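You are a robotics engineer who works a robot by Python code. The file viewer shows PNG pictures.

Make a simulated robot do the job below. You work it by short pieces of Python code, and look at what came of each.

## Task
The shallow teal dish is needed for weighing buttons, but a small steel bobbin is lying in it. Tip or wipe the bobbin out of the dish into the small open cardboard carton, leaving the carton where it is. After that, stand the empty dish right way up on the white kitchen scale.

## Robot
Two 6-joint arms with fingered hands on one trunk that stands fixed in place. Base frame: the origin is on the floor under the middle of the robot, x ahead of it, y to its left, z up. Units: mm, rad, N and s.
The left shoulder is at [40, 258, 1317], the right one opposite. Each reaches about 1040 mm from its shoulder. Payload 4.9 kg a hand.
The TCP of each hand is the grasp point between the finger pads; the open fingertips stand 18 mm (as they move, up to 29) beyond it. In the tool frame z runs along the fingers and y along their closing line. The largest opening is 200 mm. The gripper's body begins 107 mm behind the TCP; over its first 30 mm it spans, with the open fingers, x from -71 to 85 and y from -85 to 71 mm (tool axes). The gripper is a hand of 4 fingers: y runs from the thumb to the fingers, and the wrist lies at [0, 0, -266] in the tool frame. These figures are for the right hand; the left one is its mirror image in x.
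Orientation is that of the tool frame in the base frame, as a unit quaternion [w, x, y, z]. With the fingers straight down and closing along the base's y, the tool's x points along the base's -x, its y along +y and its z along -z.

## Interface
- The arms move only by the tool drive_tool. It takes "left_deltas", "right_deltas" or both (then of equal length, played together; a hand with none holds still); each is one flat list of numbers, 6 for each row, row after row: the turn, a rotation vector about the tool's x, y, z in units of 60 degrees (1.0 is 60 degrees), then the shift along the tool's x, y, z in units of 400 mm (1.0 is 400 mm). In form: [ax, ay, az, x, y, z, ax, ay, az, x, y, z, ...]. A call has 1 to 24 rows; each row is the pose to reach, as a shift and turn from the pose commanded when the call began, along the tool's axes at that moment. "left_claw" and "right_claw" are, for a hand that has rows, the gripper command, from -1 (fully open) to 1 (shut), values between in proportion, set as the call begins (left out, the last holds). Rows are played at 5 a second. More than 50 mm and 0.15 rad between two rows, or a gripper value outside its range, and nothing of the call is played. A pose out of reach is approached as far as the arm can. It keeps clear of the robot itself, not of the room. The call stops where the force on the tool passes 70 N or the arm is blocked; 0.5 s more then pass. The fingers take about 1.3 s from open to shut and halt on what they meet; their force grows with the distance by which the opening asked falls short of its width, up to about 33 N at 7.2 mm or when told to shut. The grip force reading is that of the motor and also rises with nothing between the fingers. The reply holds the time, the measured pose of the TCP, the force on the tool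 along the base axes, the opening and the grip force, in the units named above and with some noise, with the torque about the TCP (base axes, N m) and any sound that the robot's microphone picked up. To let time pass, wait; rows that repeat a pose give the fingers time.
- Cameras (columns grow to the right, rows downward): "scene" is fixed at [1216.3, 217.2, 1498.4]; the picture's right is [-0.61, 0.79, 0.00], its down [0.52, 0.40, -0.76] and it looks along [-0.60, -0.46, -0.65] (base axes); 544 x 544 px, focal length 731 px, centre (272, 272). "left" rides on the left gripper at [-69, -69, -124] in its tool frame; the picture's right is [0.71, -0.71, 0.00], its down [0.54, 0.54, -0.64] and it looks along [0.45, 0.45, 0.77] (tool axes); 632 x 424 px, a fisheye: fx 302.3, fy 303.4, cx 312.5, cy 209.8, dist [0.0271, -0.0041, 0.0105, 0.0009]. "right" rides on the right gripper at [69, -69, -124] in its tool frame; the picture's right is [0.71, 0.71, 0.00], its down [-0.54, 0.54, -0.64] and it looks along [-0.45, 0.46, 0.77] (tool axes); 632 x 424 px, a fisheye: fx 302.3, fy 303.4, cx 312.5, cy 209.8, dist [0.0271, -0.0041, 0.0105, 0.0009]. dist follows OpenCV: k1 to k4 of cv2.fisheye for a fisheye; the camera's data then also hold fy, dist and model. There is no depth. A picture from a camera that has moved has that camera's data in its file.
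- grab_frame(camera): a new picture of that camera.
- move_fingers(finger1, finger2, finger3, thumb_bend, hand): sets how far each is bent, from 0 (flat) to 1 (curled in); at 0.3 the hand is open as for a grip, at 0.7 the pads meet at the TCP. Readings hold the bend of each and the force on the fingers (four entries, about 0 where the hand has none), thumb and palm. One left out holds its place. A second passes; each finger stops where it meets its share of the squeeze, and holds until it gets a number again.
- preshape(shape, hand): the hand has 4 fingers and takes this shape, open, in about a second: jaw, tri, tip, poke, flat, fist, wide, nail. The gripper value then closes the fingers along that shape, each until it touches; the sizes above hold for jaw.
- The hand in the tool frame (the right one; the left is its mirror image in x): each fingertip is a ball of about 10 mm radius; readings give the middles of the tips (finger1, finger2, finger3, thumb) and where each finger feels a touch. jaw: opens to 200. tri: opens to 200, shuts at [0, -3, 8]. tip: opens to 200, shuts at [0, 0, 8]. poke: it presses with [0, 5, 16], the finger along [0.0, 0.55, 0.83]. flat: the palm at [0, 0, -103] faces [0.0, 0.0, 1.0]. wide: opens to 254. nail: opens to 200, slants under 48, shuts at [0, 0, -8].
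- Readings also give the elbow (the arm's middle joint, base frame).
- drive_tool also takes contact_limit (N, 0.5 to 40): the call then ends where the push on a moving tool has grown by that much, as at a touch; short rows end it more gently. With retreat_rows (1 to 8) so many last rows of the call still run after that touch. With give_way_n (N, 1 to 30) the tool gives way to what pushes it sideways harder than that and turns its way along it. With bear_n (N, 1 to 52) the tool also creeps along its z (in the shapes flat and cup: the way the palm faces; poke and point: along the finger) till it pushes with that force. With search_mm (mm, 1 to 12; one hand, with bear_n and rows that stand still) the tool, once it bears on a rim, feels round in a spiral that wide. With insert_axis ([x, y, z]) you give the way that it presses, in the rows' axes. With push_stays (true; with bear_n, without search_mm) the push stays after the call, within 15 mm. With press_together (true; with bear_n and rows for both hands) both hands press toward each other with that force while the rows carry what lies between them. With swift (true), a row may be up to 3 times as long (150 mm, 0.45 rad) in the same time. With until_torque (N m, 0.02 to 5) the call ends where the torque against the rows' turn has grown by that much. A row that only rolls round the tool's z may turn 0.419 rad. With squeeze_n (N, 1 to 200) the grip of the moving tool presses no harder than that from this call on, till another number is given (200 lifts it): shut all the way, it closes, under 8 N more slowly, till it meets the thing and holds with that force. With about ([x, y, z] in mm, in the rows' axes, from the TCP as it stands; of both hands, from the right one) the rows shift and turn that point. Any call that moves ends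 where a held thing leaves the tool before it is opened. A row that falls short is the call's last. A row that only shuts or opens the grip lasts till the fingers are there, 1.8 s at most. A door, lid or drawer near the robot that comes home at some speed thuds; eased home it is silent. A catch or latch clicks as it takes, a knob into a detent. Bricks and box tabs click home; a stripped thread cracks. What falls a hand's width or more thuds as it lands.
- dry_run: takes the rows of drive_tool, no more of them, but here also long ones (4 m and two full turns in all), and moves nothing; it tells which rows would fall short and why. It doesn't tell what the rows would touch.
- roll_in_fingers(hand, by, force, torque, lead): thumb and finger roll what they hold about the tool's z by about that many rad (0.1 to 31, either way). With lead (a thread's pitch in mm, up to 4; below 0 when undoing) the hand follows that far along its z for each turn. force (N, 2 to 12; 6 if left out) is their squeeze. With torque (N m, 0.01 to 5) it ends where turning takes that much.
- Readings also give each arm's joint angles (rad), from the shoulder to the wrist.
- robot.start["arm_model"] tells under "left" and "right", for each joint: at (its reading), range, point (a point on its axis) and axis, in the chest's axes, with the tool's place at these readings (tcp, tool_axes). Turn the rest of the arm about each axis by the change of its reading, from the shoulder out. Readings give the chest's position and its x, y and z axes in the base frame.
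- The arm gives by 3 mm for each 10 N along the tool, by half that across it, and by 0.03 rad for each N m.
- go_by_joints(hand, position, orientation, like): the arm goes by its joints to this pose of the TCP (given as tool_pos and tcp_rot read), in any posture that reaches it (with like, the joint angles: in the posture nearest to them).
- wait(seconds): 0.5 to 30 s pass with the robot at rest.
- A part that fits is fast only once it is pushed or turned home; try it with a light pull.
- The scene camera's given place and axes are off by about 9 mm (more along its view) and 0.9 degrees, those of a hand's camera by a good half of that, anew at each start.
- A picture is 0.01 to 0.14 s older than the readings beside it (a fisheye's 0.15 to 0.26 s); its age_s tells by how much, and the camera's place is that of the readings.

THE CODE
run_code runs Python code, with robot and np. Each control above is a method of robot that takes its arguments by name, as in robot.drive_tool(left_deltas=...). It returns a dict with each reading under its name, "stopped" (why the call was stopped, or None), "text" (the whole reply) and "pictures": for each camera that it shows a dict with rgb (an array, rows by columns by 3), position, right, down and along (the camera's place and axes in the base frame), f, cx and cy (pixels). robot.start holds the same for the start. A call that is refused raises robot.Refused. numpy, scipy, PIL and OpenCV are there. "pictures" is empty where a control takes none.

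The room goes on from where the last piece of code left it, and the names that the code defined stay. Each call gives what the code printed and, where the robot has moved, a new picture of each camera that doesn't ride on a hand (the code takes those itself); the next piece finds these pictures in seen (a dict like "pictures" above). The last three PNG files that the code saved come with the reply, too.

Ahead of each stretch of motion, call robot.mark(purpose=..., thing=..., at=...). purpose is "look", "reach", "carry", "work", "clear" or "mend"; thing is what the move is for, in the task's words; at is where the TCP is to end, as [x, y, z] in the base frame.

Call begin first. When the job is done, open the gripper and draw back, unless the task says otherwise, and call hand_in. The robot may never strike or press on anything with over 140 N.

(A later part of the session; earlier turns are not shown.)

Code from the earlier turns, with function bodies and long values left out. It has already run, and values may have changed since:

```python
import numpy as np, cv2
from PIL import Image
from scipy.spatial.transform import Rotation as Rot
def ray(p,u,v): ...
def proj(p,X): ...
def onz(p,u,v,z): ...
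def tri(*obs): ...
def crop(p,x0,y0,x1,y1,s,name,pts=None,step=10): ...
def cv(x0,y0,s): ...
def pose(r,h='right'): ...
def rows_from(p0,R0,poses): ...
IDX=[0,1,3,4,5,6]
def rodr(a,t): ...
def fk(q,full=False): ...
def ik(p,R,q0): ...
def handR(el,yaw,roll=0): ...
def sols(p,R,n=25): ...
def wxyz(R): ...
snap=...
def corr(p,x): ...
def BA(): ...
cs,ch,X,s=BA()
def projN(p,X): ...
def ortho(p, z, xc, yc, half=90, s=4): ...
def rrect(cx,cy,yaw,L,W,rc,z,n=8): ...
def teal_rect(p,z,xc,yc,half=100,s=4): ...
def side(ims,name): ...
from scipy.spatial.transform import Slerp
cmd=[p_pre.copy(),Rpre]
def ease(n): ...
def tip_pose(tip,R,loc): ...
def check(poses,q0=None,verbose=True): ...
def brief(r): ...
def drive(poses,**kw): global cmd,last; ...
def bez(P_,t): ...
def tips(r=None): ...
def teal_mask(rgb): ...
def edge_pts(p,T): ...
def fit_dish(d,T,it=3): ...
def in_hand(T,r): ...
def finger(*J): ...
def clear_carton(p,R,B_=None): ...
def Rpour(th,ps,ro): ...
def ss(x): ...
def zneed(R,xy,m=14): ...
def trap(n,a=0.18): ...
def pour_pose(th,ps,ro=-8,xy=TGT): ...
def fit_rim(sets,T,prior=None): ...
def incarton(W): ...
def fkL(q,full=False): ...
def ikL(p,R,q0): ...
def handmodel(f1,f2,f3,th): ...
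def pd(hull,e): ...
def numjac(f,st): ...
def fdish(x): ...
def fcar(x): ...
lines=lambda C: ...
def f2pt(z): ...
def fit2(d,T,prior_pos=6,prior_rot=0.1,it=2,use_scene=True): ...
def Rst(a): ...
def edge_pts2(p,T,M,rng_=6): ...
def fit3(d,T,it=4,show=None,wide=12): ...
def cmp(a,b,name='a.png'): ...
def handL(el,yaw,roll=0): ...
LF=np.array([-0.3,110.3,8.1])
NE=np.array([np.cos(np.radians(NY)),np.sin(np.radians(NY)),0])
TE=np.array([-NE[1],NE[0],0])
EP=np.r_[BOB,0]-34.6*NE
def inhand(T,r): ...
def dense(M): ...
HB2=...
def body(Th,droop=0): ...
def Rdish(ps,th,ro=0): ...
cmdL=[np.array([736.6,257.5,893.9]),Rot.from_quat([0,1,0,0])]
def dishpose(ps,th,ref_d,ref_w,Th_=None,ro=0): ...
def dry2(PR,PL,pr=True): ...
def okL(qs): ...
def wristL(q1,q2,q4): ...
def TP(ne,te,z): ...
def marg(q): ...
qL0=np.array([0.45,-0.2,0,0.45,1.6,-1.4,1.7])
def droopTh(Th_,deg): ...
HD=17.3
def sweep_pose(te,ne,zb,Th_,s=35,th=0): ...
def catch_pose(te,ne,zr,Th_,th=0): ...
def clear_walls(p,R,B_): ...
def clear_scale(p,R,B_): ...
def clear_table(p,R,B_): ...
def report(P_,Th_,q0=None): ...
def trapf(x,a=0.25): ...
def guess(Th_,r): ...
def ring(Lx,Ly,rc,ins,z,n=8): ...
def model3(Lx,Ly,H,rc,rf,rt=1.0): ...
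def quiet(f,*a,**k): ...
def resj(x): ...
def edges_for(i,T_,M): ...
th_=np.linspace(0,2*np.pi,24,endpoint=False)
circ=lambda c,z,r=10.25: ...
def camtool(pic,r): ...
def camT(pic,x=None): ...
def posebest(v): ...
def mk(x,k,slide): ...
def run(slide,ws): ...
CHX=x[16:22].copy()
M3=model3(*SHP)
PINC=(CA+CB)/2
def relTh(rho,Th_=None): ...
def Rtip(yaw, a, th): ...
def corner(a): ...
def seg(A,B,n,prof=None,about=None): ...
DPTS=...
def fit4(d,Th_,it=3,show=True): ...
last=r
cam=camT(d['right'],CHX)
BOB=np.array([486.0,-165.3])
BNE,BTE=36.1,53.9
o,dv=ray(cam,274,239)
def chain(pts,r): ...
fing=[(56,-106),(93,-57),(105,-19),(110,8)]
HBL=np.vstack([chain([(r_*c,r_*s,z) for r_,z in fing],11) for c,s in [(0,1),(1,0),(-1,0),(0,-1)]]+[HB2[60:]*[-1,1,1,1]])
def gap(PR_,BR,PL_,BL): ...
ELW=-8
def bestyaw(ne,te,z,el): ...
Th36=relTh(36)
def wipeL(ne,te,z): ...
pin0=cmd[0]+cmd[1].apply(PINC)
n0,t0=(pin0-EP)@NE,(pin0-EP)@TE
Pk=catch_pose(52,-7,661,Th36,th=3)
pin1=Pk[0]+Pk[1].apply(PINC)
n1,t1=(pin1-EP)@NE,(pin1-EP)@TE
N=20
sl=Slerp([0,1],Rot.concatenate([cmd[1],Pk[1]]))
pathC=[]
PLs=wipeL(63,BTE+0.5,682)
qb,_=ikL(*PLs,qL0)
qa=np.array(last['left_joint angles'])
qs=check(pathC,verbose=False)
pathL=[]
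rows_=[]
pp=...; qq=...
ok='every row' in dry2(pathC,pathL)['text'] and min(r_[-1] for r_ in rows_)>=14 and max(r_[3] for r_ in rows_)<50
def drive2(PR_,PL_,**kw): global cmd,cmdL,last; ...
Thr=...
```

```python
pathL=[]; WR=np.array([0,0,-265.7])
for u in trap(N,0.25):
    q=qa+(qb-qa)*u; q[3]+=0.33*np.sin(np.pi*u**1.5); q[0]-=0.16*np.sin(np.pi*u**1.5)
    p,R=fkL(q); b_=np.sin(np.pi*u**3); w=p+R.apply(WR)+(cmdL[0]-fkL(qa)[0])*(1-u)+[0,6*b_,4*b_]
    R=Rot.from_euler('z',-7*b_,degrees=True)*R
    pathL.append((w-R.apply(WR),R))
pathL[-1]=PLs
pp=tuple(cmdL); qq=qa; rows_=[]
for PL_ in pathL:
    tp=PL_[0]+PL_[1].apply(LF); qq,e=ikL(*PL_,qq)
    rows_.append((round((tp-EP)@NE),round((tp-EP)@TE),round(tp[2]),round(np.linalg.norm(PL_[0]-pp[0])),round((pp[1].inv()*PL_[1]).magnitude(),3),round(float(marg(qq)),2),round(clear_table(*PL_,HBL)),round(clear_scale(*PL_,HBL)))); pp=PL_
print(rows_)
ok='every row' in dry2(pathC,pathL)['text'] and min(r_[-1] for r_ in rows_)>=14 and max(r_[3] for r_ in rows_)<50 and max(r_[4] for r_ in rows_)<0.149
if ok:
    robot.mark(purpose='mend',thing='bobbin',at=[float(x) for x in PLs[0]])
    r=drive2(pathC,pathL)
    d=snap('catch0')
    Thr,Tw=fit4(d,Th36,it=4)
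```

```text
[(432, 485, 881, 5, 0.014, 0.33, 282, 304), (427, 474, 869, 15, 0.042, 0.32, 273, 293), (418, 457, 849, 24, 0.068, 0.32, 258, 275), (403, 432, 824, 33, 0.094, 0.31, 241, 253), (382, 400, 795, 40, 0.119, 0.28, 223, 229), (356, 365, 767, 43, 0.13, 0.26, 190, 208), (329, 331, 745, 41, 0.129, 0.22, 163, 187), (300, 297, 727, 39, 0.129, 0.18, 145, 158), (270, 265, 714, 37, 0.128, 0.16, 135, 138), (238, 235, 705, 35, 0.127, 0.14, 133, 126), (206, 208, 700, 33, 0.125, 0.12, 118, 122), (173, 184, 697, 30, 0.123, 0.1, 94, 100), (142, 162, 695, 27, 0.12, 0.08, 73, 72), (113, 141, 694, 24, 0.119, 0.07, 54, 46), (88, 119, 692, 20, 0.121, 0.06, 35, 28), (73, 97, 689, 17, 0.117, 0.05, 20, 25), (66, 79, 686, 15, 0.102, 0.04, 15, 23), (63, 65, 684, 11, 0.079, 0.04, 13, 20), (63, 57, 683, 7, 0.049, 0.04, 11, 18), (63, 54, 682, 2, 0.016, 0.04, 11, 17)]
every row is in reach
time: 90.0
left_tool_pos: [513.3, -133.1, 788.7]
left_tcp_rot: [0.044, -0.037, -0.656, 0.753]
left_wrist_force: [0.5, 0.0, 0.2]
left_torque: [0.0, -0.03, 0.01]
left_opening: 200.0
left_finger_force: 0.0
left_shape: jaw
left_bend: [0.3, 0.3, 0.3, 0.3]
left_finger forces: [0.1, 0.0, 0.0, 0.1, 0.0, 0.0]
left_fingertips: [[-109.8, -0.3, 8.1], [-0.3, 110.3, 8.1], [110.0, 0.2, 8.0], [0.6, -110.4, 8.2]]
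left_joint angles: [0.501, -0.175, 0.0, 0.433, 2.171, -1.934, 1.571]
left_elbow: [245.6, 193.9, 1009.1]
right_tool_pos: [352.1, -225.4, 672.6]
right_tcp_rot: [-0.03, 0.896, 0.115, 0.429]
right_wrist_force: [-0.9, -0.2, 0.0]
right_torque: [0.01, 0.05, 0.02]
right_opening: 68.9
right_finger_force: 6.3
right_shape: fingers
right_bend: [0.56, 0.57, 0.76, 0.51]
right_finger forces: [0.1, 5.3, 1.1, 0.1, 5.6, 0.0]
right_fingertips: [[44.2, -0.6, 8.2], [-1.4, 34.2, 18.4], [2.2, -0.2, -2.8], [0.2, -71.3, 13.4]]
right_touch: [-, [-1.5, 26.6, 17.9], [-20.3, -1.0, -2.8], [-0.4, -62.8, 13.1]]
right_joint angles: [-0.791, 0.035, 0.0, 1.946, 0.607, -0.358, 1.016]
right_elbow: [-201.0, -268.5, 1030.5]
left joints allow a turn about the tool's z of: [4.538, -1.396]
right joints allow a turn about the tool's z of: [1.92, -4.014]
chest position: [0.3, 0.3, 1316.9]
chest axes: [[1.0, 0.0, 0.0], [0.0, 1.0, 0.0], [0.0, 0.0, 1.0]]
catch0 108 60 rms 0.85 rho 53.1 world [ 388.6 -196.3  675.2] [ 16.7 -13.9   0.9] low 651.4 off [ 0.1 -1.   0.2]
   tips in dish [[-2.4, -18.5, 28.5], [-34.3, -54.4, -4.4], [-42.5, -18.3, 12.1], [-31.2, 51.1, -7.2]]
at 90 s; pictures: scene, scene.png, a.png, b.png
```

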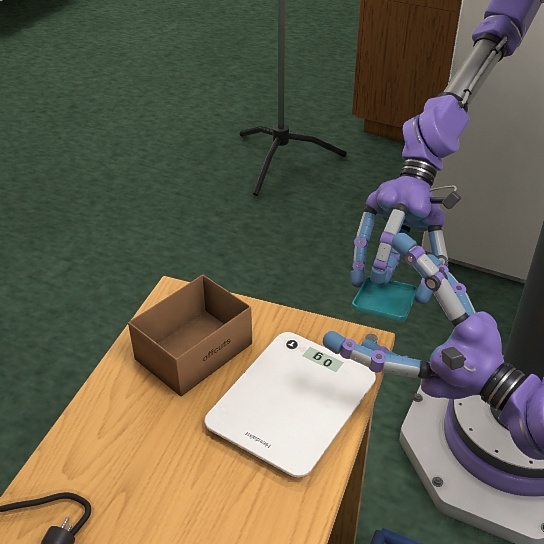

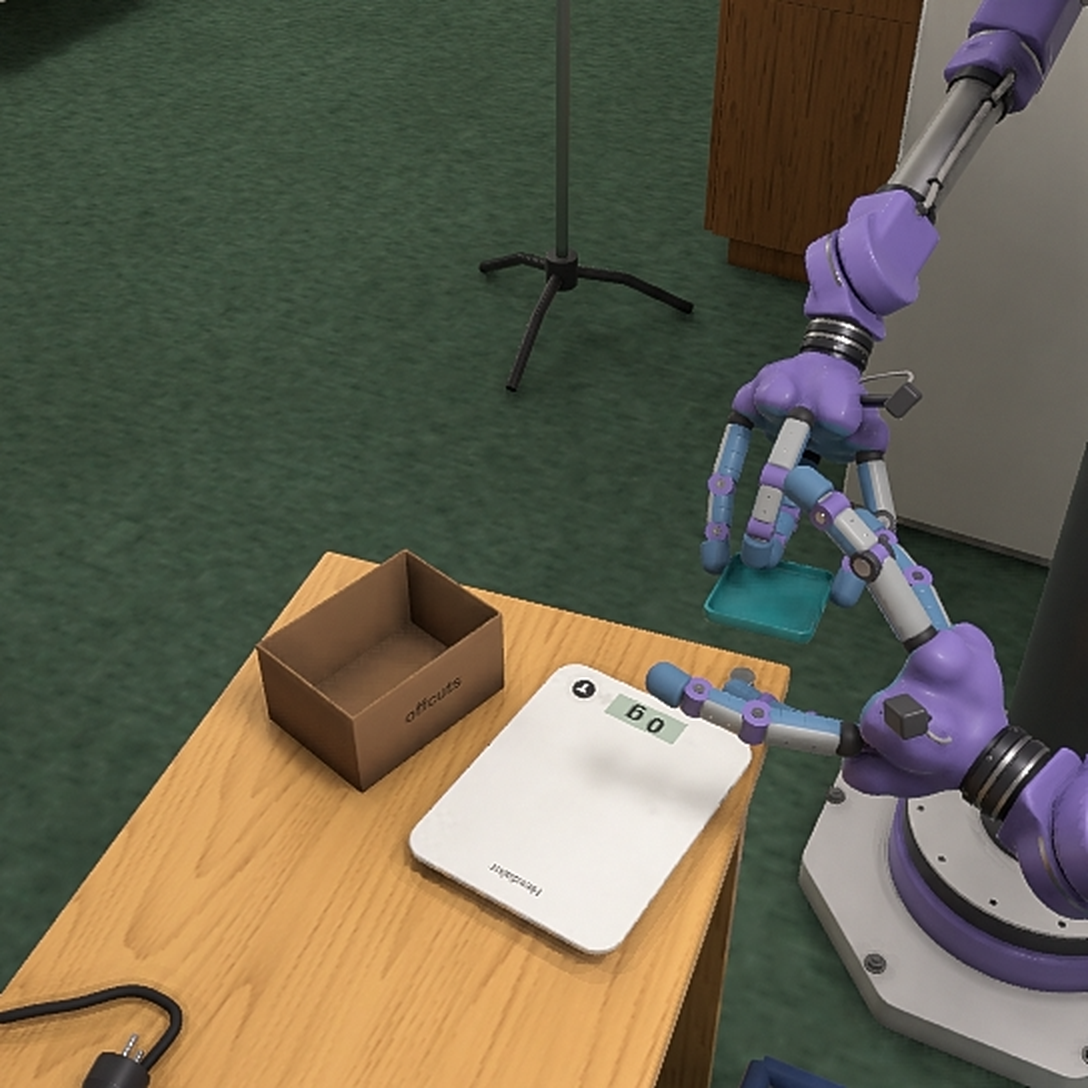

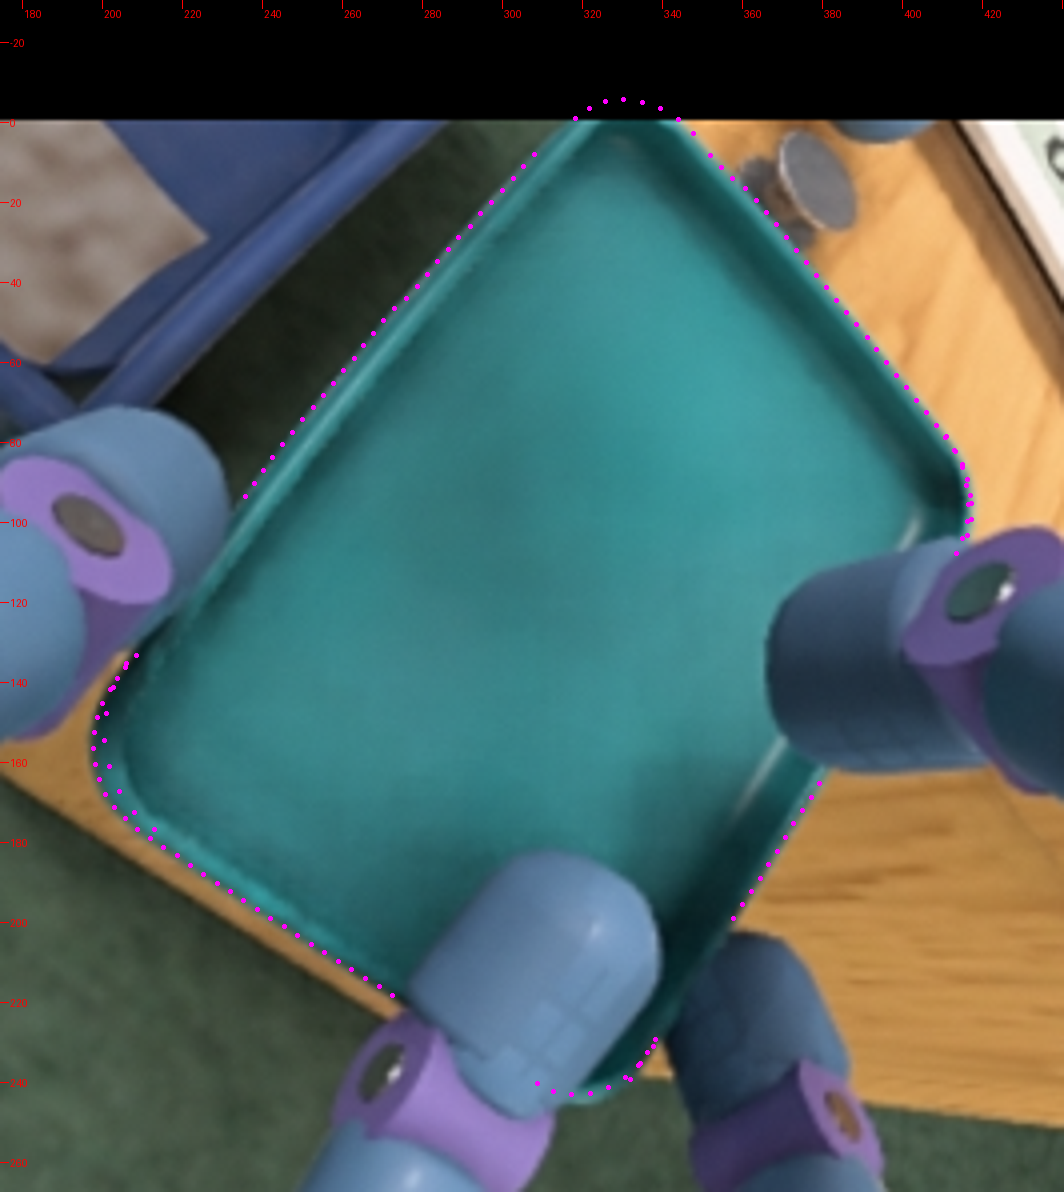

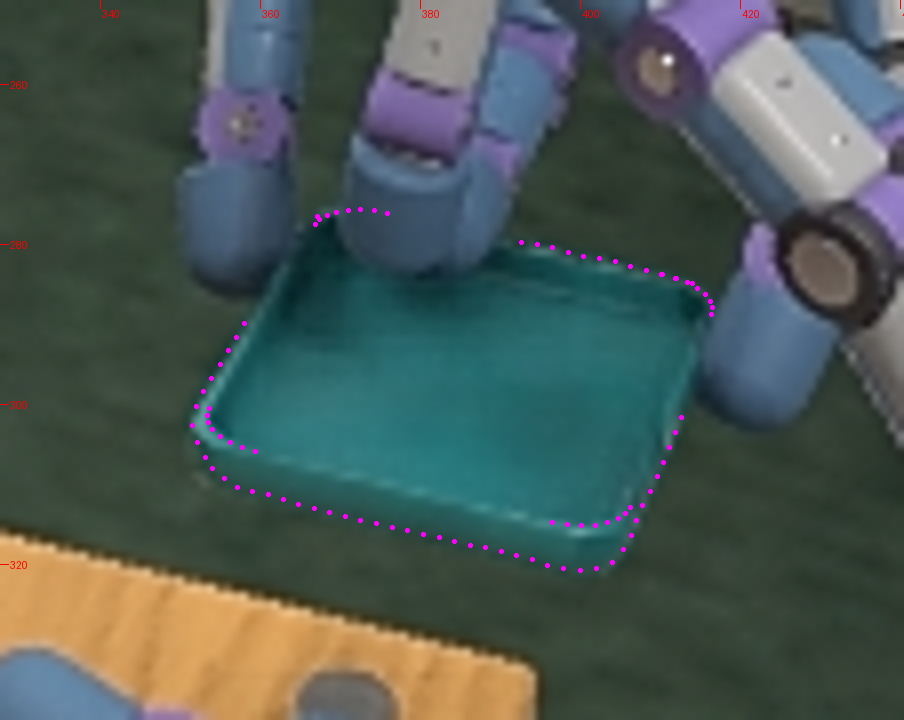

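```python
pL,RL=pose(last,'left'); tL=pL+RL.apply(LF); print('cmd',cmdL[0].round(1),'tip',tL.round(1),round((tL-EP)@NE,1),round((tL-EP)@TE,1), 'cmd tip',(cmdL[0]+cmdL[1].apply(LF)).round(1))
gl=robot.grab_frame(camera='left')['pictures']['left']
def sphere(c,camp,r=10):
    v=c-camp; v=v/np.linalg.norm(v); u1=np.cross(v,[0,0,1]); u1/=np.linalg.norm(u1); u2=np.cross(v,u1)
    return np.array([c+r*(np.cos(t_)*u1+np.sin(t_)*u2) for t_ in th_])
cS=corr(d['scene'],cs)
crop(d['scene'],340,320,410,370,14,'b.png',pts=projN(cS,np.vstack([circ(BOB,671.5),sphere(tL,cS['position'])])),step=10)
uv=projN(gl,np.vstack([circ(BOB,671.5),sphere(tL,np.array(gl['position']))])); c=uv.mean(0).astype(int)
crop(gl,c[0]-70,c[1]-60,c[0]+70,c[1]+60,7,'a.png',pts=uv,step=20)
im=gl['rgb']; Image.fromarray(im).resize((im.shape[1]*2,im.shape[0]*2),Image.LANCZOS).save('left.png')
```

```text
cmd [ 513.8 -133.6  790.1] tip [ 510.7 -156.1  680.6] 62.4 55.3 cmd tip [ 511.5 -156.8  682. ]
at 90 s; pictures: b.png, a.png, left.png
```

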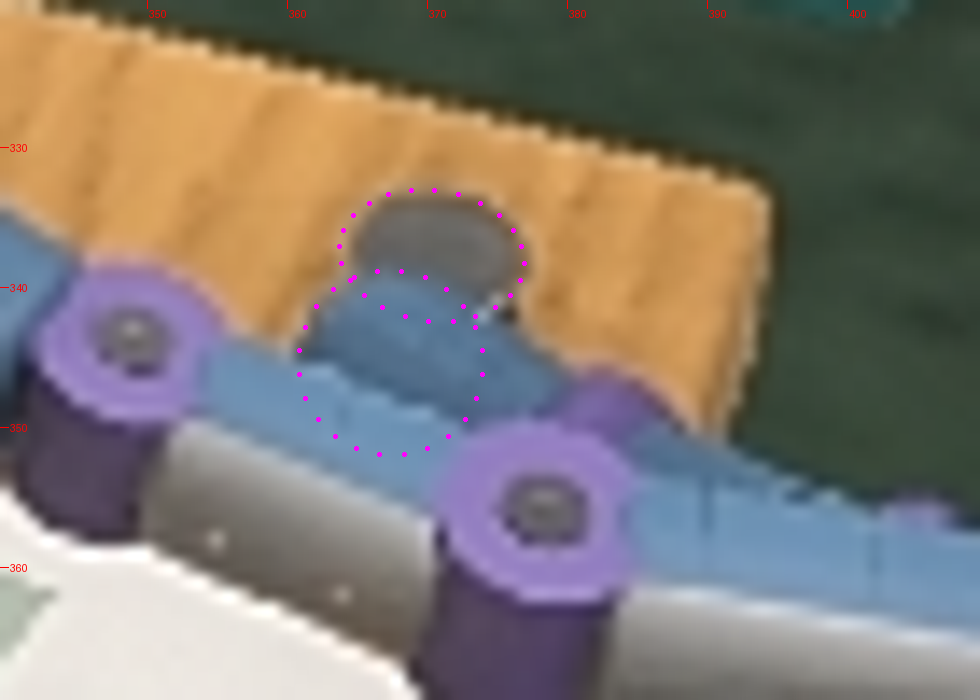

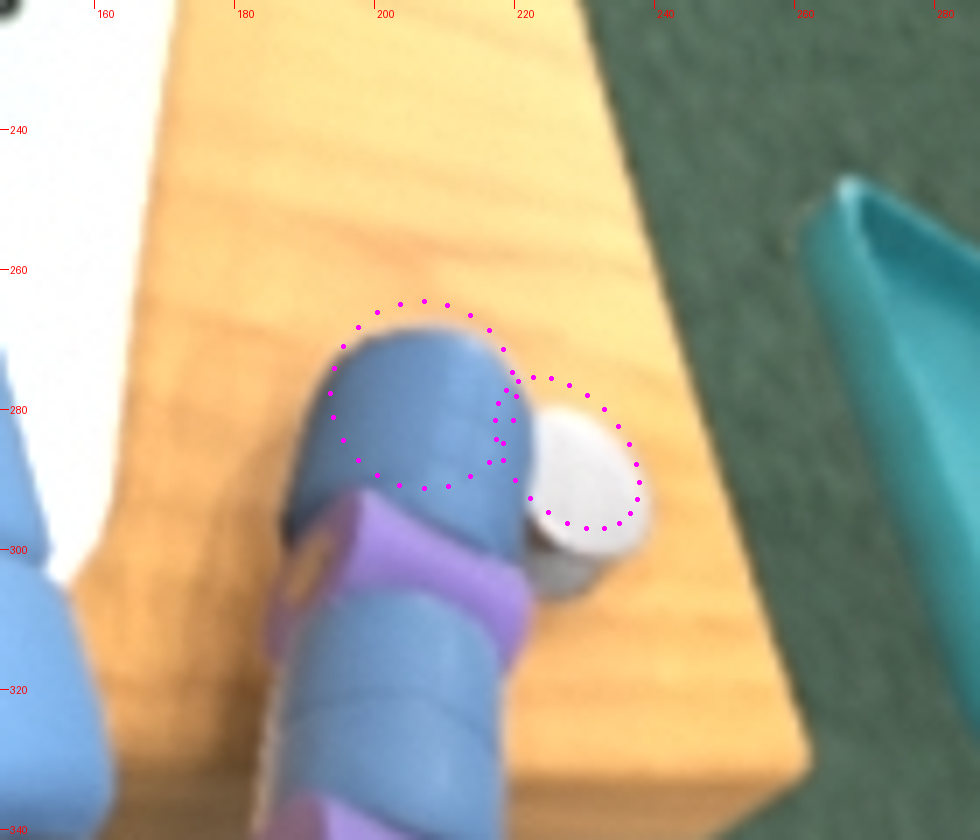

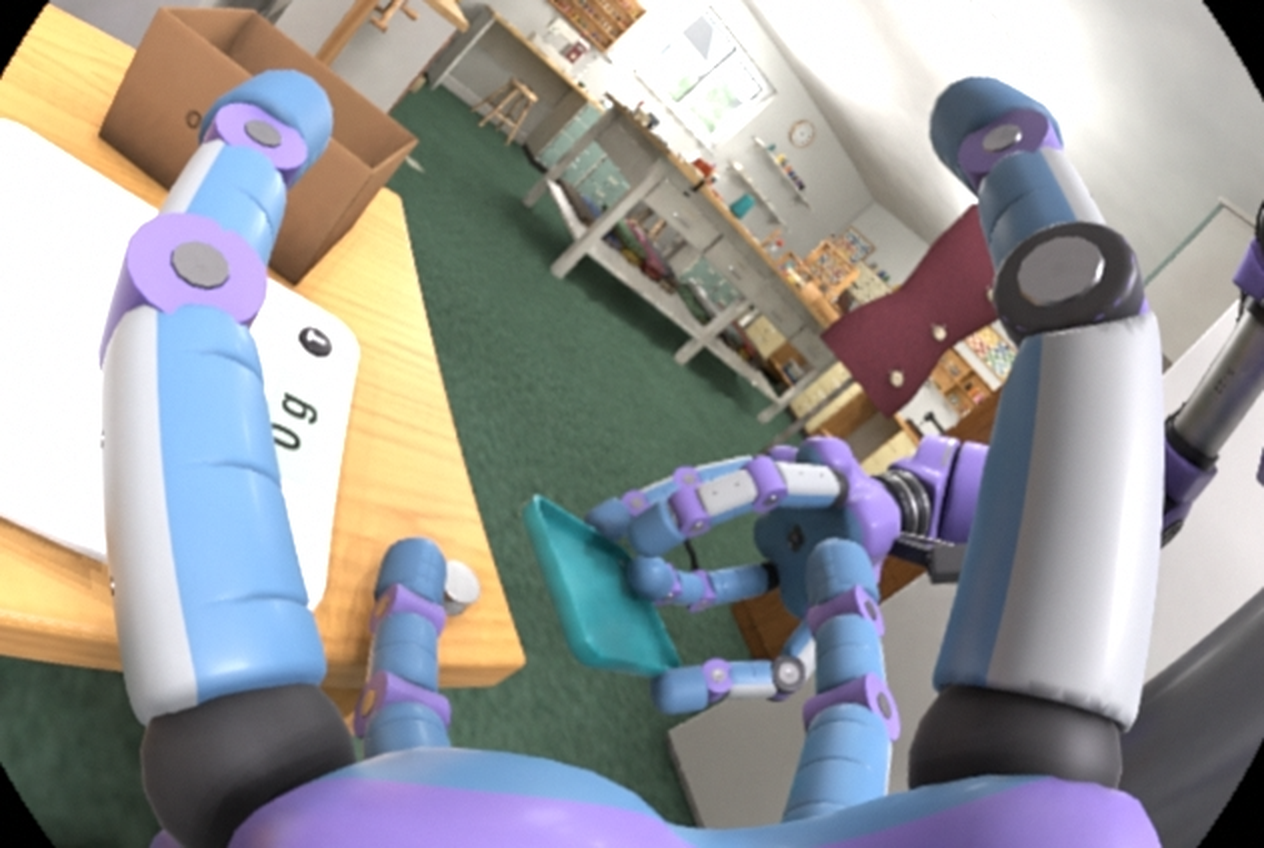

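```python
Th=Thr
Pc=dishpose(HD,3,[59,0,0],TP(-2.2,53,655.5),Th)
pathK=seg(tuple(cmd),Pc,8)
PLb=wipeL(61,BTE+0.3,675.0)
pathLK=seg(tuple(cmdL),PLb,8,about=LF)
check(pathK[1::2])
print([round(clear_table(p,R,body(Th)),1) for p,R in pathK],gap(Pc,HB2,wipeL(6,BTE,674),HBL))
assert 'every row' in dry2(pathK+[Pc]*4,pathLK+[wipeL(n_,BTE,674.5) for n_ in (45,30,15,4)])['text']
robot.mark(purpose='mend',thing='dish',at=[float(x) for x in Pc[0]])
r=drive2(pathK,pathLK)
d=snap('catch1')
Thr,Tw=fit4(d,Th,it=3,show=False)
fr=Tw[0]+Tw[1].apply([[59,-30,0],[59,30,0]]); print('far rim',((fr-EP)@NE).round(1),((fr-EP)@TE).round(1),fr[:,2].round(1))
def leftpic(name='left.png',box=(150,200,380,380),s=5,pts=None):
    g=robot.grab_frame(camera='left')['pictures']['left']; crop(g,*box,s,name,step=20,pts=None if pts is None else projN(g,pts)); return g
gl=leftpic()
```

```text
[ 353. -228.  671.] step 1.1 0.045 d 485.0 [-0.78  0.04  1.96  0.53 -0.42  1.11] 0.0
[ 355. -227.  671.] step 2.8 0.105 d 472.0 [-0.75  0.01  2.    0.4  -0.61  1.29] 0.0
[ 358. -226.  670.] step 3.0 0.105 d 464.0 [-0.71 -0.03  2.03  0.35 -0.81  1.4 ] 0.0
[ 359. -226.  669.] step 1.3 0.044 d 461.0 [-0.68 -0.05  2.04  0.34 -0.89  1.43] 0.0
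[np.float64(18.0), np.float64(14.3), np.float64(8.9), np.float64(4.5), np.float64(3.5), np.float64(2.9), np.float64(2.4), np.float64(2.2)] 11.930422990474469
every row is in reach
time: 91.9
left_tool_pos: [512.0, -134.1, 782.4]
left_tcp_rot: [0.037, -0.031, -0.655, 0.754]
left_wrist_force: [-0.5, 0.0, 0.0]
left_torque: [0.0, 0.0, 0.03]
left_opening: 200.0
left_finger_force: 0.1
left_shape: jaw
left_bend: [0.3, 0.3, 0.3, 0.3]
left_finger forces: [0.0, 0.1, 0.0, 0.0, 0.0, 0.1]
left_fingertips: [[-109.8, -0.3, 8.1], [-0.3, 110.3, 8.1], [110.0, 0.2, 8.0], [0.6, -110.4, 8.2]]
left_joint angles: [0.503, -0.175, 0.0, 0.408, 2.171, -1.913, 1.536]
left_elbow: [245.1, 192.8, 1012.1]
right_tool_pos: [357.1, -222.2, 672.5]
right_tcp_rot: [-0.004, 0.946, 0.134, 0.295]
right_wrist_force: [0.2, -0.8, -1.1]
right_torque: [-0.04, 0.01, 0.04]
right_opening: 68.9
right_finger_force: 6.6
right_shape: fingers
right_bend: [0.56, 0.57, 0.75, 0.51]
right_finger forces: [0.0, 5.6, 1.0, 0.1, 5.4, 0.0]
right_fingertips: [[44.2, -0.6, 8.2], [-1.4, 34.2, 18.4], [1.2, -0.7, -2.4], [0.2, -71.3, 13.4]]
right_touch: [-, [-0.6, 26.7, 17.9], [-20.6, -0.4, -2.0], [-0.4, -62.5, 11.7]]
right_joint angles: [-0.691, -0.056, 0.0, 2.044, 0.337, -0.894, 1.426]
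right_elbow: [-169.7, -236.6, 1010.0]
left joints allow a turn about the tool's z of: [4.538, -1.396]
right joints allow a turn about the tool's z of: [1.571, -4.363]
chest position: [0.3, 0.3, 1316.9]
chest axes: [[1.0, -0.0001, 0.0], [0.0001, 1.0, -0.0001], [0.0, 0.0001, 1.0]]
catch1 105 67 rms 1.01 rho 55.0 world [ 391.1 -194.2  663.3] [17.3  1.2 -1. ] low 651.2 off [-0.3 -2.2  3.4]
   tips in dish [[-0.7, -19.1, 28.9], [-33.7, -54.3, -3.8], [-42.0, -18.1, 12.8], [-30.6, 51.2, -4.6]]
far rim [-4.  -4.1] [24.5 84.5] [662.6 661.6]
at 92 s; pictures: scene, right.png, scene.png, left.png
```

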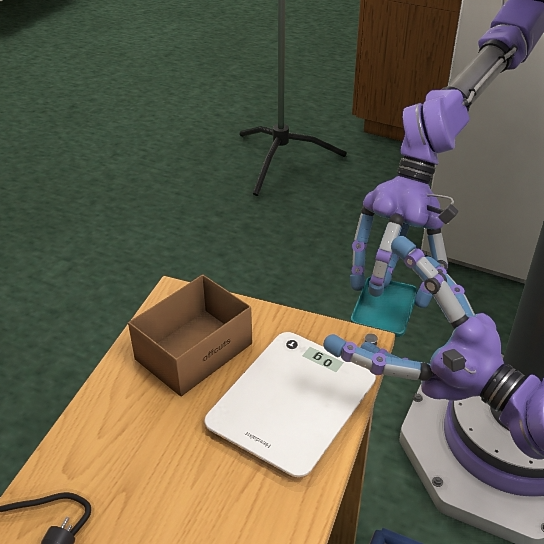

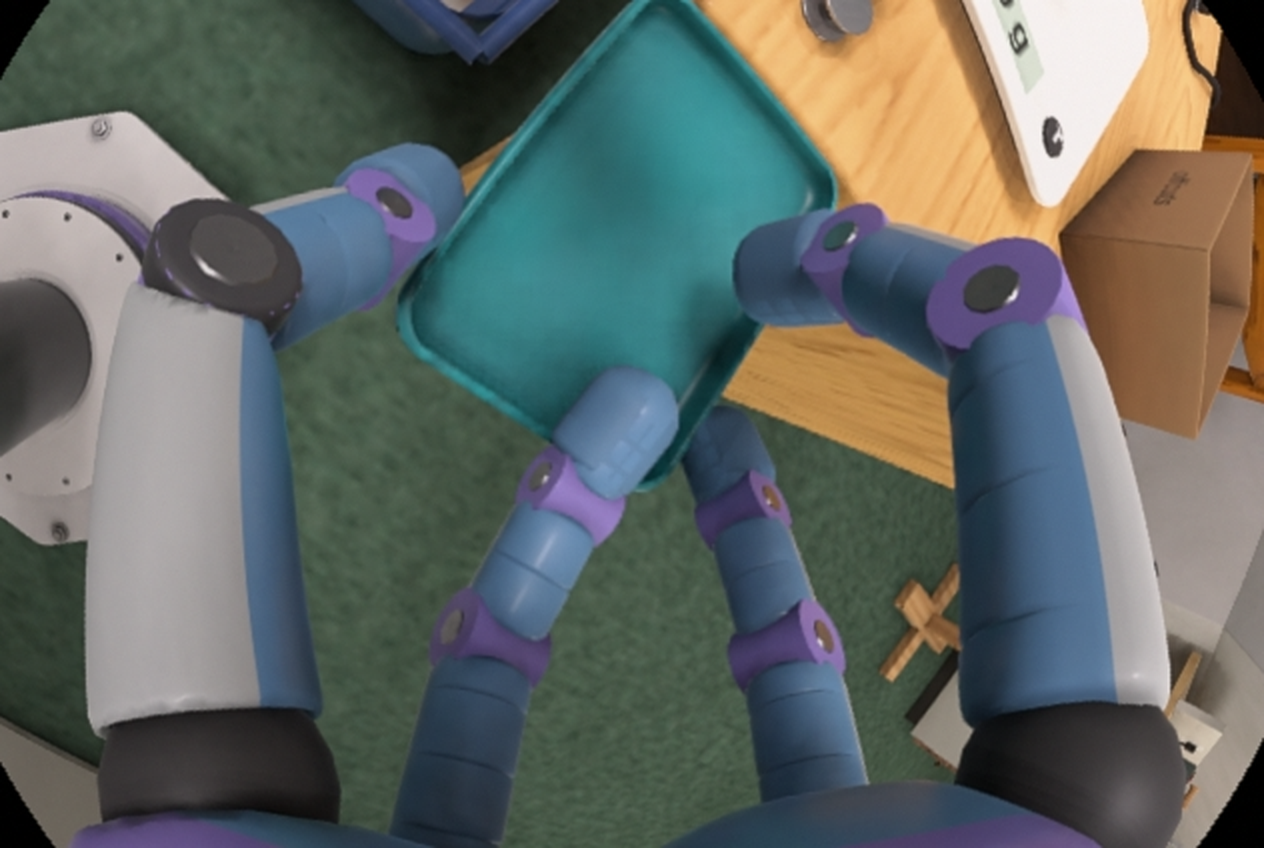

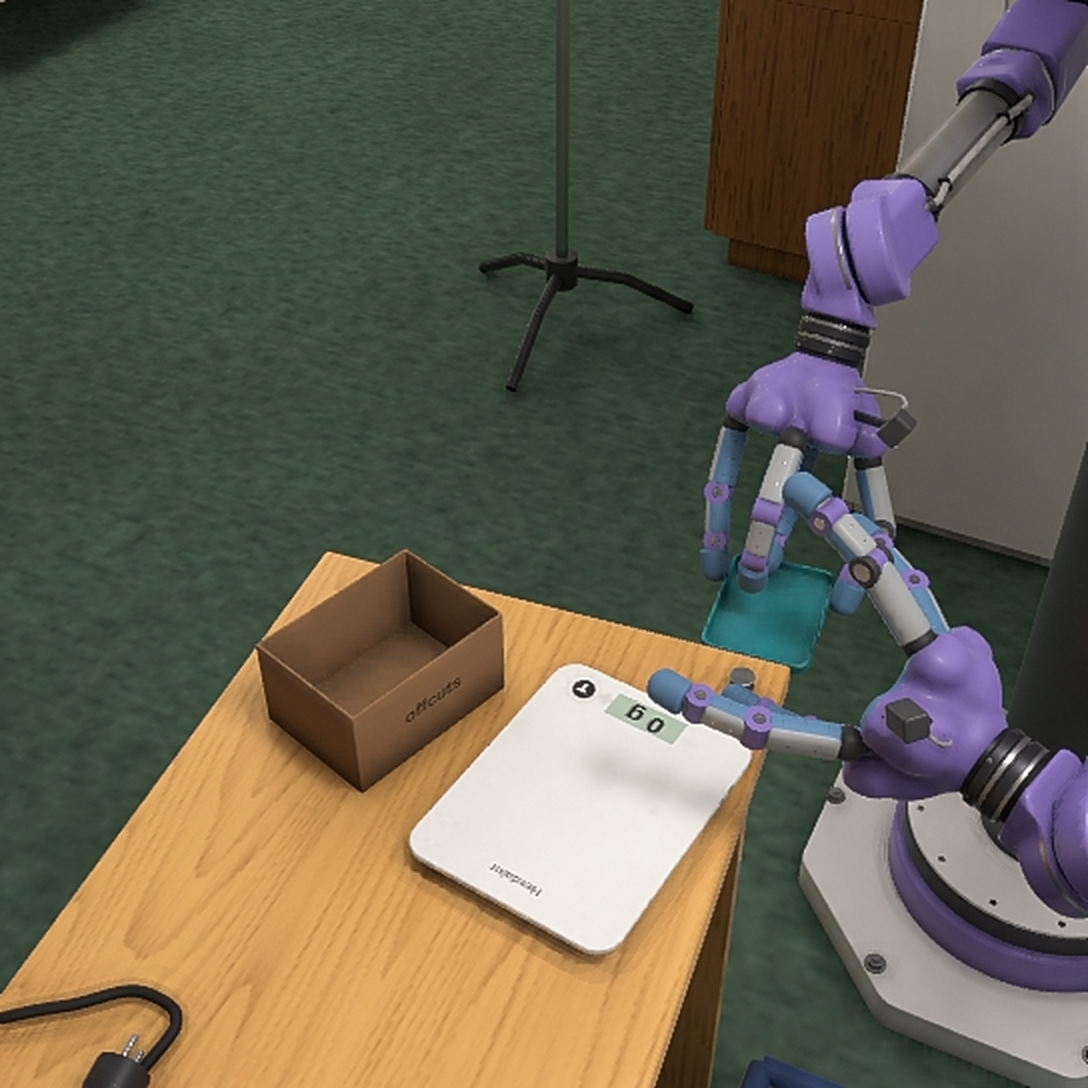

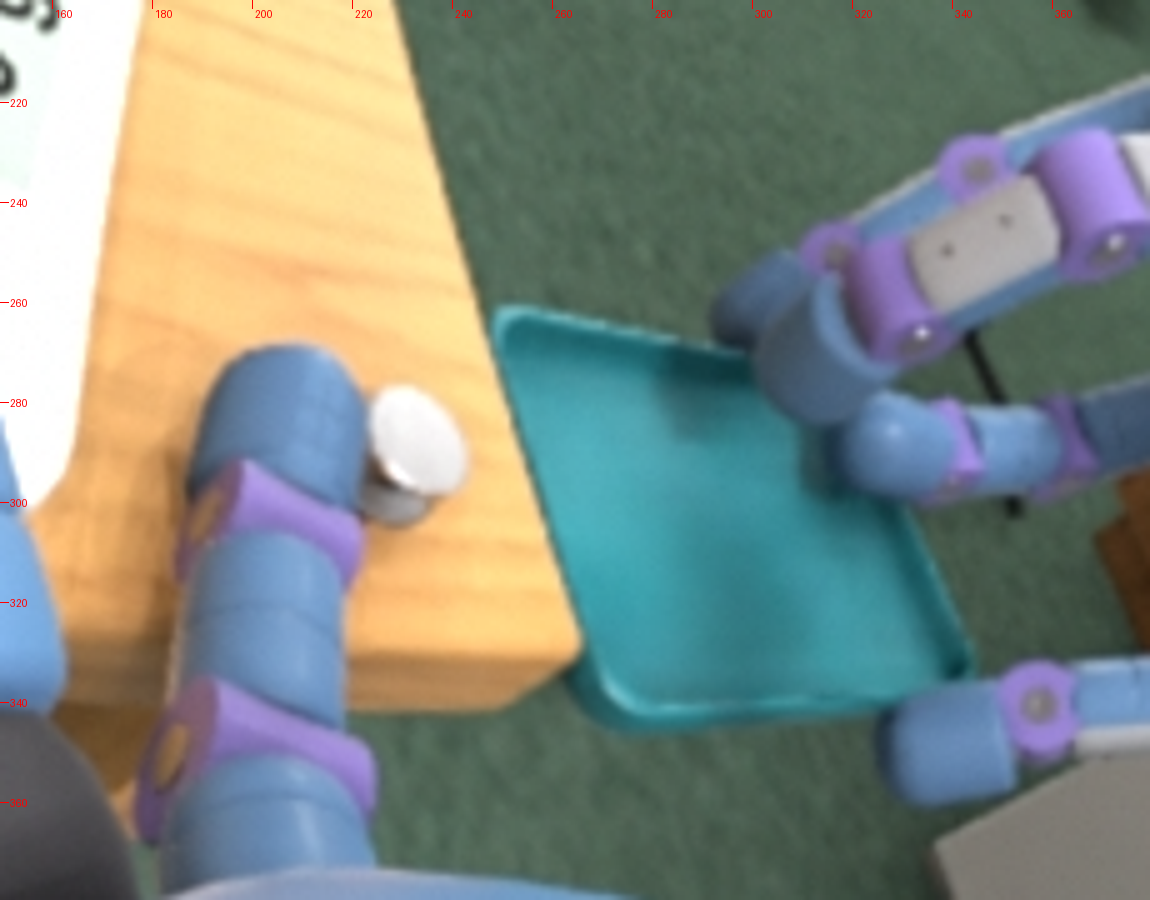

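```python
print('cmd',cmd[0].round(1),'read',pose(last)[0],'best',posebest(d)[0].round(1),'fk',fk(np.array(last['right_joint angles']))[0].round(1),np.degrees((cmd[1].inv()*posebest(d)[1]).as_rotvec()).round(2))
d2=dict(d); d2['right']=robot.grab_frame(camera='right')['pictures']['right']
pb,Rb=posebest(d2); print(pb.round(1))
def camW(pic,p,R):
    c=camT(pic,CHX); q=dict(c); q['position']=p+R.apply(c['position'])
    for k in ('right','down','along'): q[k]=R.apply(c[k])
    return q
cH=camW(d2['right'],pb,Rb)
edge=np.array([TP(ne,te,z) for ne,z in [(3,660.3),(0,657.3),(0,635)] for te in np.arange(-120,86,8)])
rim=pb+Rb.apply(Thr[0]+Thr[1].apply(M3[:32]))
print('rim by hand camera',((rim-EP)@NE).max().round(1),rim[np.argmax((rim-EP)@NE),2].round(1))
crop(d2['right'],300,0,500,200,5,'a.png',pts=projN(cH,np.vstack([edge,rim,circ(BOB,671.5),circ(BOB,660.5)])),step=20)
crop(d2['right'],300,0,500,200,5,'b.png',step=20)
gl=leftpic(box=(190,240,350,360),s=7,pts=np.vstack([edge[:26],[TP(ne,82.5,660.3) for ne in np.arange(3,80,8)],rim,circ(BOB,671.5)]))
```

```text
cmd [ 358.8 -225.5  669.4] read [ 357.1 -222.2  672.5] best [ 357.6 -222.3  671.3] fk [ 356.9 -222.7  671.6] [ 0.12 -0.03  0.15]
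[ 357.6 -222.3  671.3]
rim by hand camera -4.1 659.2
at 92 s; pictures: a.png, b.png, left.png
```

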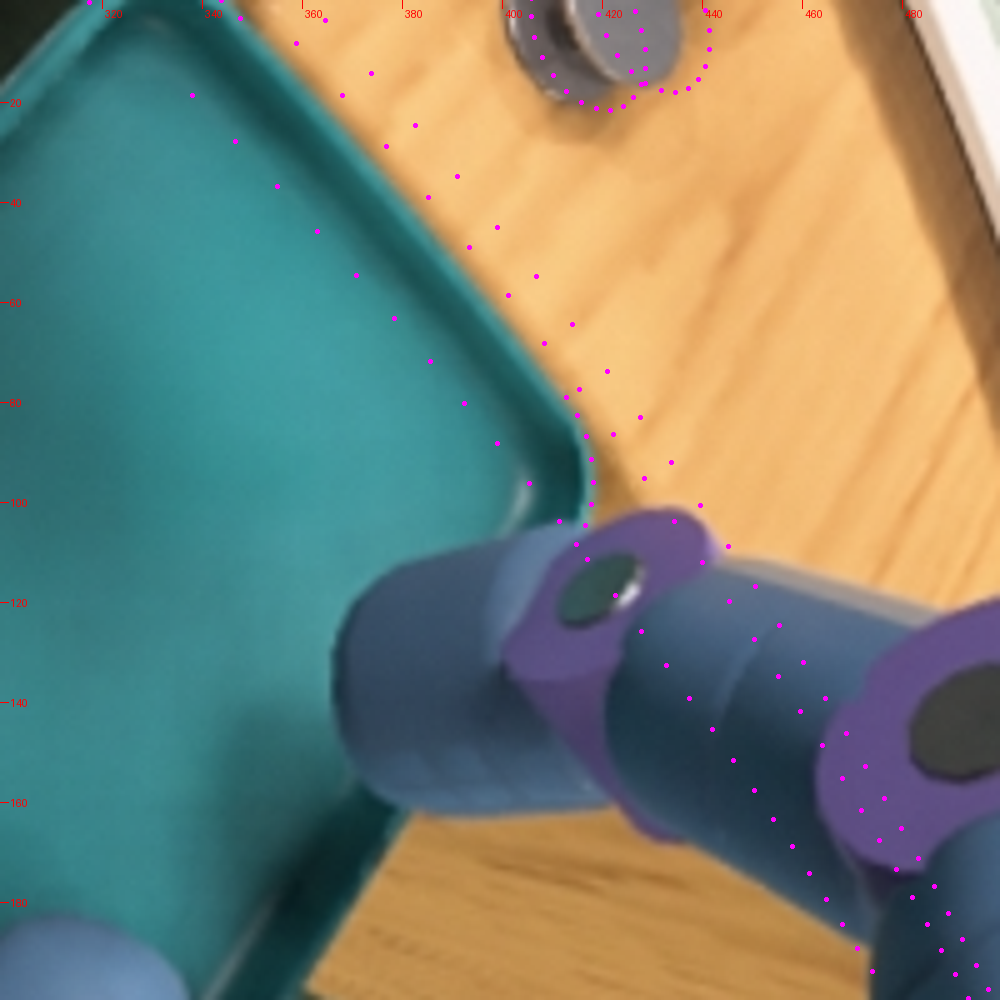

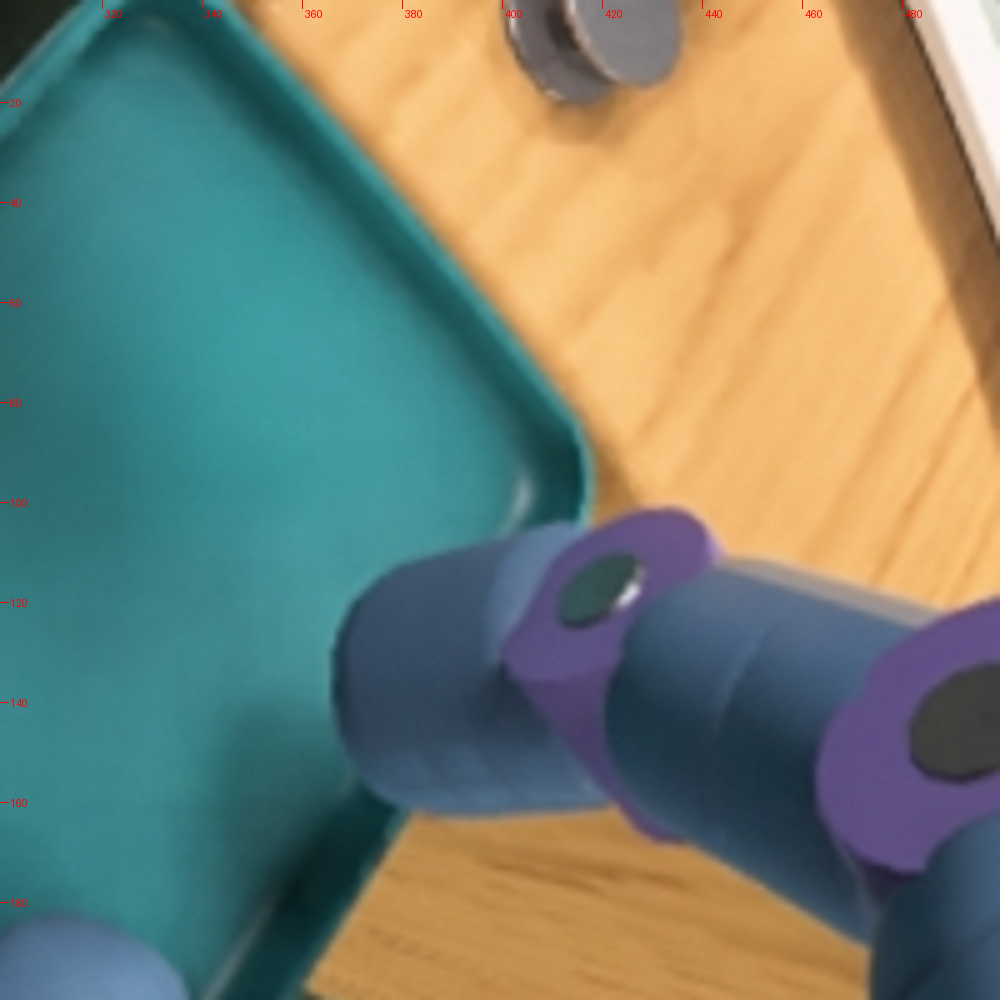

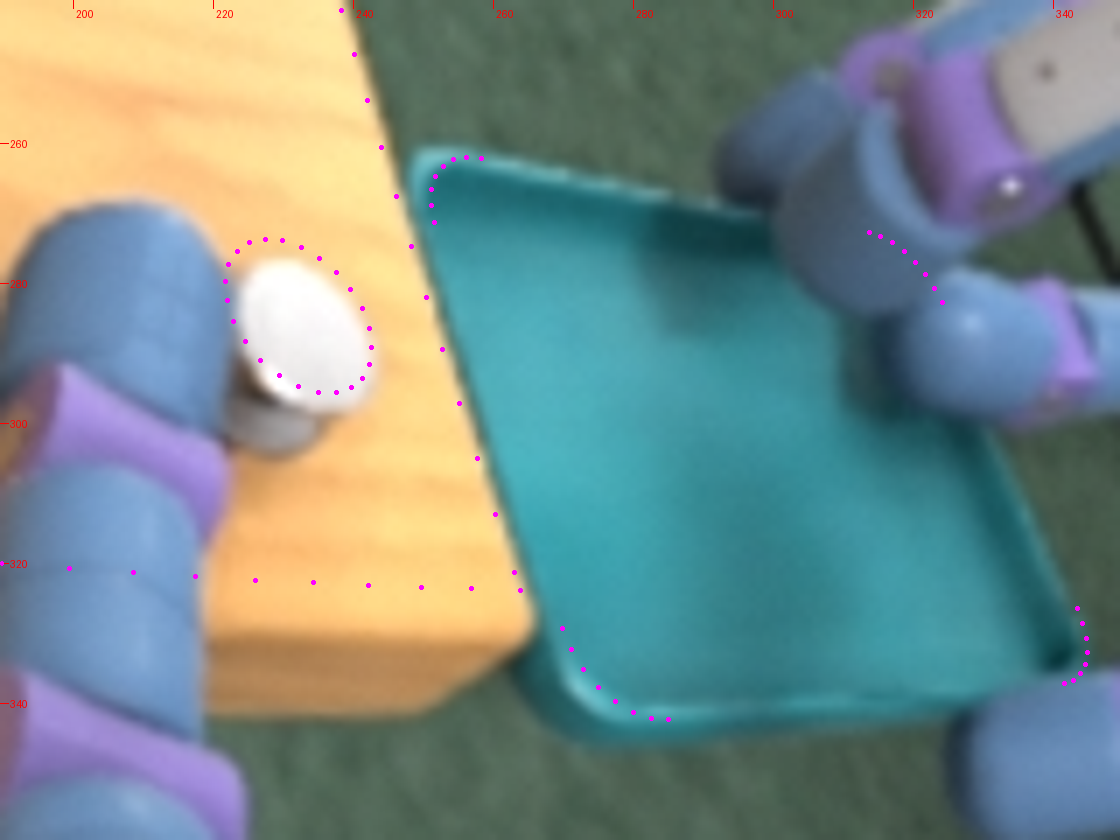

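```python
Pc2=(cmd[0]+[0,0,-2.0]-0.5*NE,cmd[1])
def gappair(PR_,BR,PL_,BL):
    A=PR_[0]+PR_[1].apply(BR[:,:3]); B=PL_[0]+PL_[1].apply(BL[:,:3]); D=np.linalg.norm(A[:,None]-B[None],axis=2)-BR[:,3][:,None]-BL[:,3][None]
    i,j=np.unravel_index(D.argmin(),D.shape); return round(D.min(),1),BR[i].round().tolist(),BL[j].round().tolist()
for n_ in (36,20,12,6): print(n_,gappair(Pc2,HB2,wipeL(n_,BTE,674.8),HBL))
pathW=[wipeL(61+(37-61)*u,BTE+0.3,675.0) for u in trap(7,0.3)]
pathR=seg(tuple(cmd),Pc2,4)+[Pc2]*3
assert 'every row' in dry2(pathR,pathW)['text']
robot.mark(purpose='mend',thing='bobbin',at=[float(x) for x in pathW[-1][0]])
r=drive2(pathR,pathW)
d=snap('wipe1')
gl=leftpic(box=(160,230,350,360),s=6)
crop(d['right'],300,0,500,200,5,'right.png',step=20)
```

```text
36 (np.float64(30.5), [72.0, -72.0, -132.0, 24.0], [110.0, 0.0, 8.0, 11.0])
20 (np.float64(19.5), [72.0, -72.0, -132.0, 24.0], [110.0, 0.0, 8.0, 11.0])
12 (np.float64(14.6), [72.0, -72.0, -132.0, 24.0], [110.0, 0.0, 8.0, 11.0])
6 (np.float64(10.7), [72.0, -72.0, -132.0, 24.0], [110.0, 0.0, 8.0, 11.0])
every row is in reach
time: 93.5
left_tool_pos: [491.0, -141.6, 783.1]
left_tcp_rot: [0.065, -0.056, -0.655, 0.751]
left_wrist_force: [-0.2, 0.1, 0.0]
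left_torque: [-0.01, 0.0, 0.02]
left_opening: 200.0
left_finger_force: 0.0
left_shape: jaw
left_bend: [0.3, 0.3, 0.3, 0.3]
left_finger forces: [0.0, 0.0, 0.0, 0.0, 0.1, 0.0]
left_fingertips: [[-109.8, -0.3, 8.1], [-0.3, 110.3, 8.1], [110.0, 0.2, 8.0], [0.6, -110.4, 8.2]]
left_joint angles: [0.504, -0.187, 0.0, 0.401, 2.154, -1.979, 1.574]
left_elbow: [247.3, 189.3, 1010.8]
right_tool_pos: [355.9, -223.7, 670.2]
right_tcp_rot: [-0.004, 0.946, 0.134, 0.296]
right_wrist_force: [-0.5, -0.5, -0.5]
right_torque: [-0.05, 0.03, 0.01]
right_opening: 68.9
right_finger_force: 6.1
right_shape: fingers
right_bend: [0.56, 0.57, 0.75, 0.51]
right_finger forces: [0.0, 5.5, 0.9, 0.0, 5.6, 0.0]
right_fingertips: [[44.2, -0.6, 8.2], [-1.4, 34.2, 18.4], [1.7, -0.8, -1.0], [0.2, -71.3, 13.4]]
right_touch: [-, [-1.6, 27.1, 17.8], [-21.1, -0.7, -3.0], [-0.1, -63.1, 12.7]]
right_joint angles: [-0.689, -0.051, 0.0, 2.039, 0.339, -0.887, 1.426]
right_elbow: [-175.0, -239.1, 1007.2]
left joints allow a turn about the tool's z of: [4.538, -1.396]
right joints allow a turn about the tool's z of: [1.571, -4.363]
chest position: [0.1, 0.2, 1316.9]
chest axes: [[1.0, 0.0, 0.0001], [0.0, 1.0, 0.0], [-0.0001, 0.0, 1.0]]
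at 93 s; pictures: scene, scene.png, left.png, right.png
```

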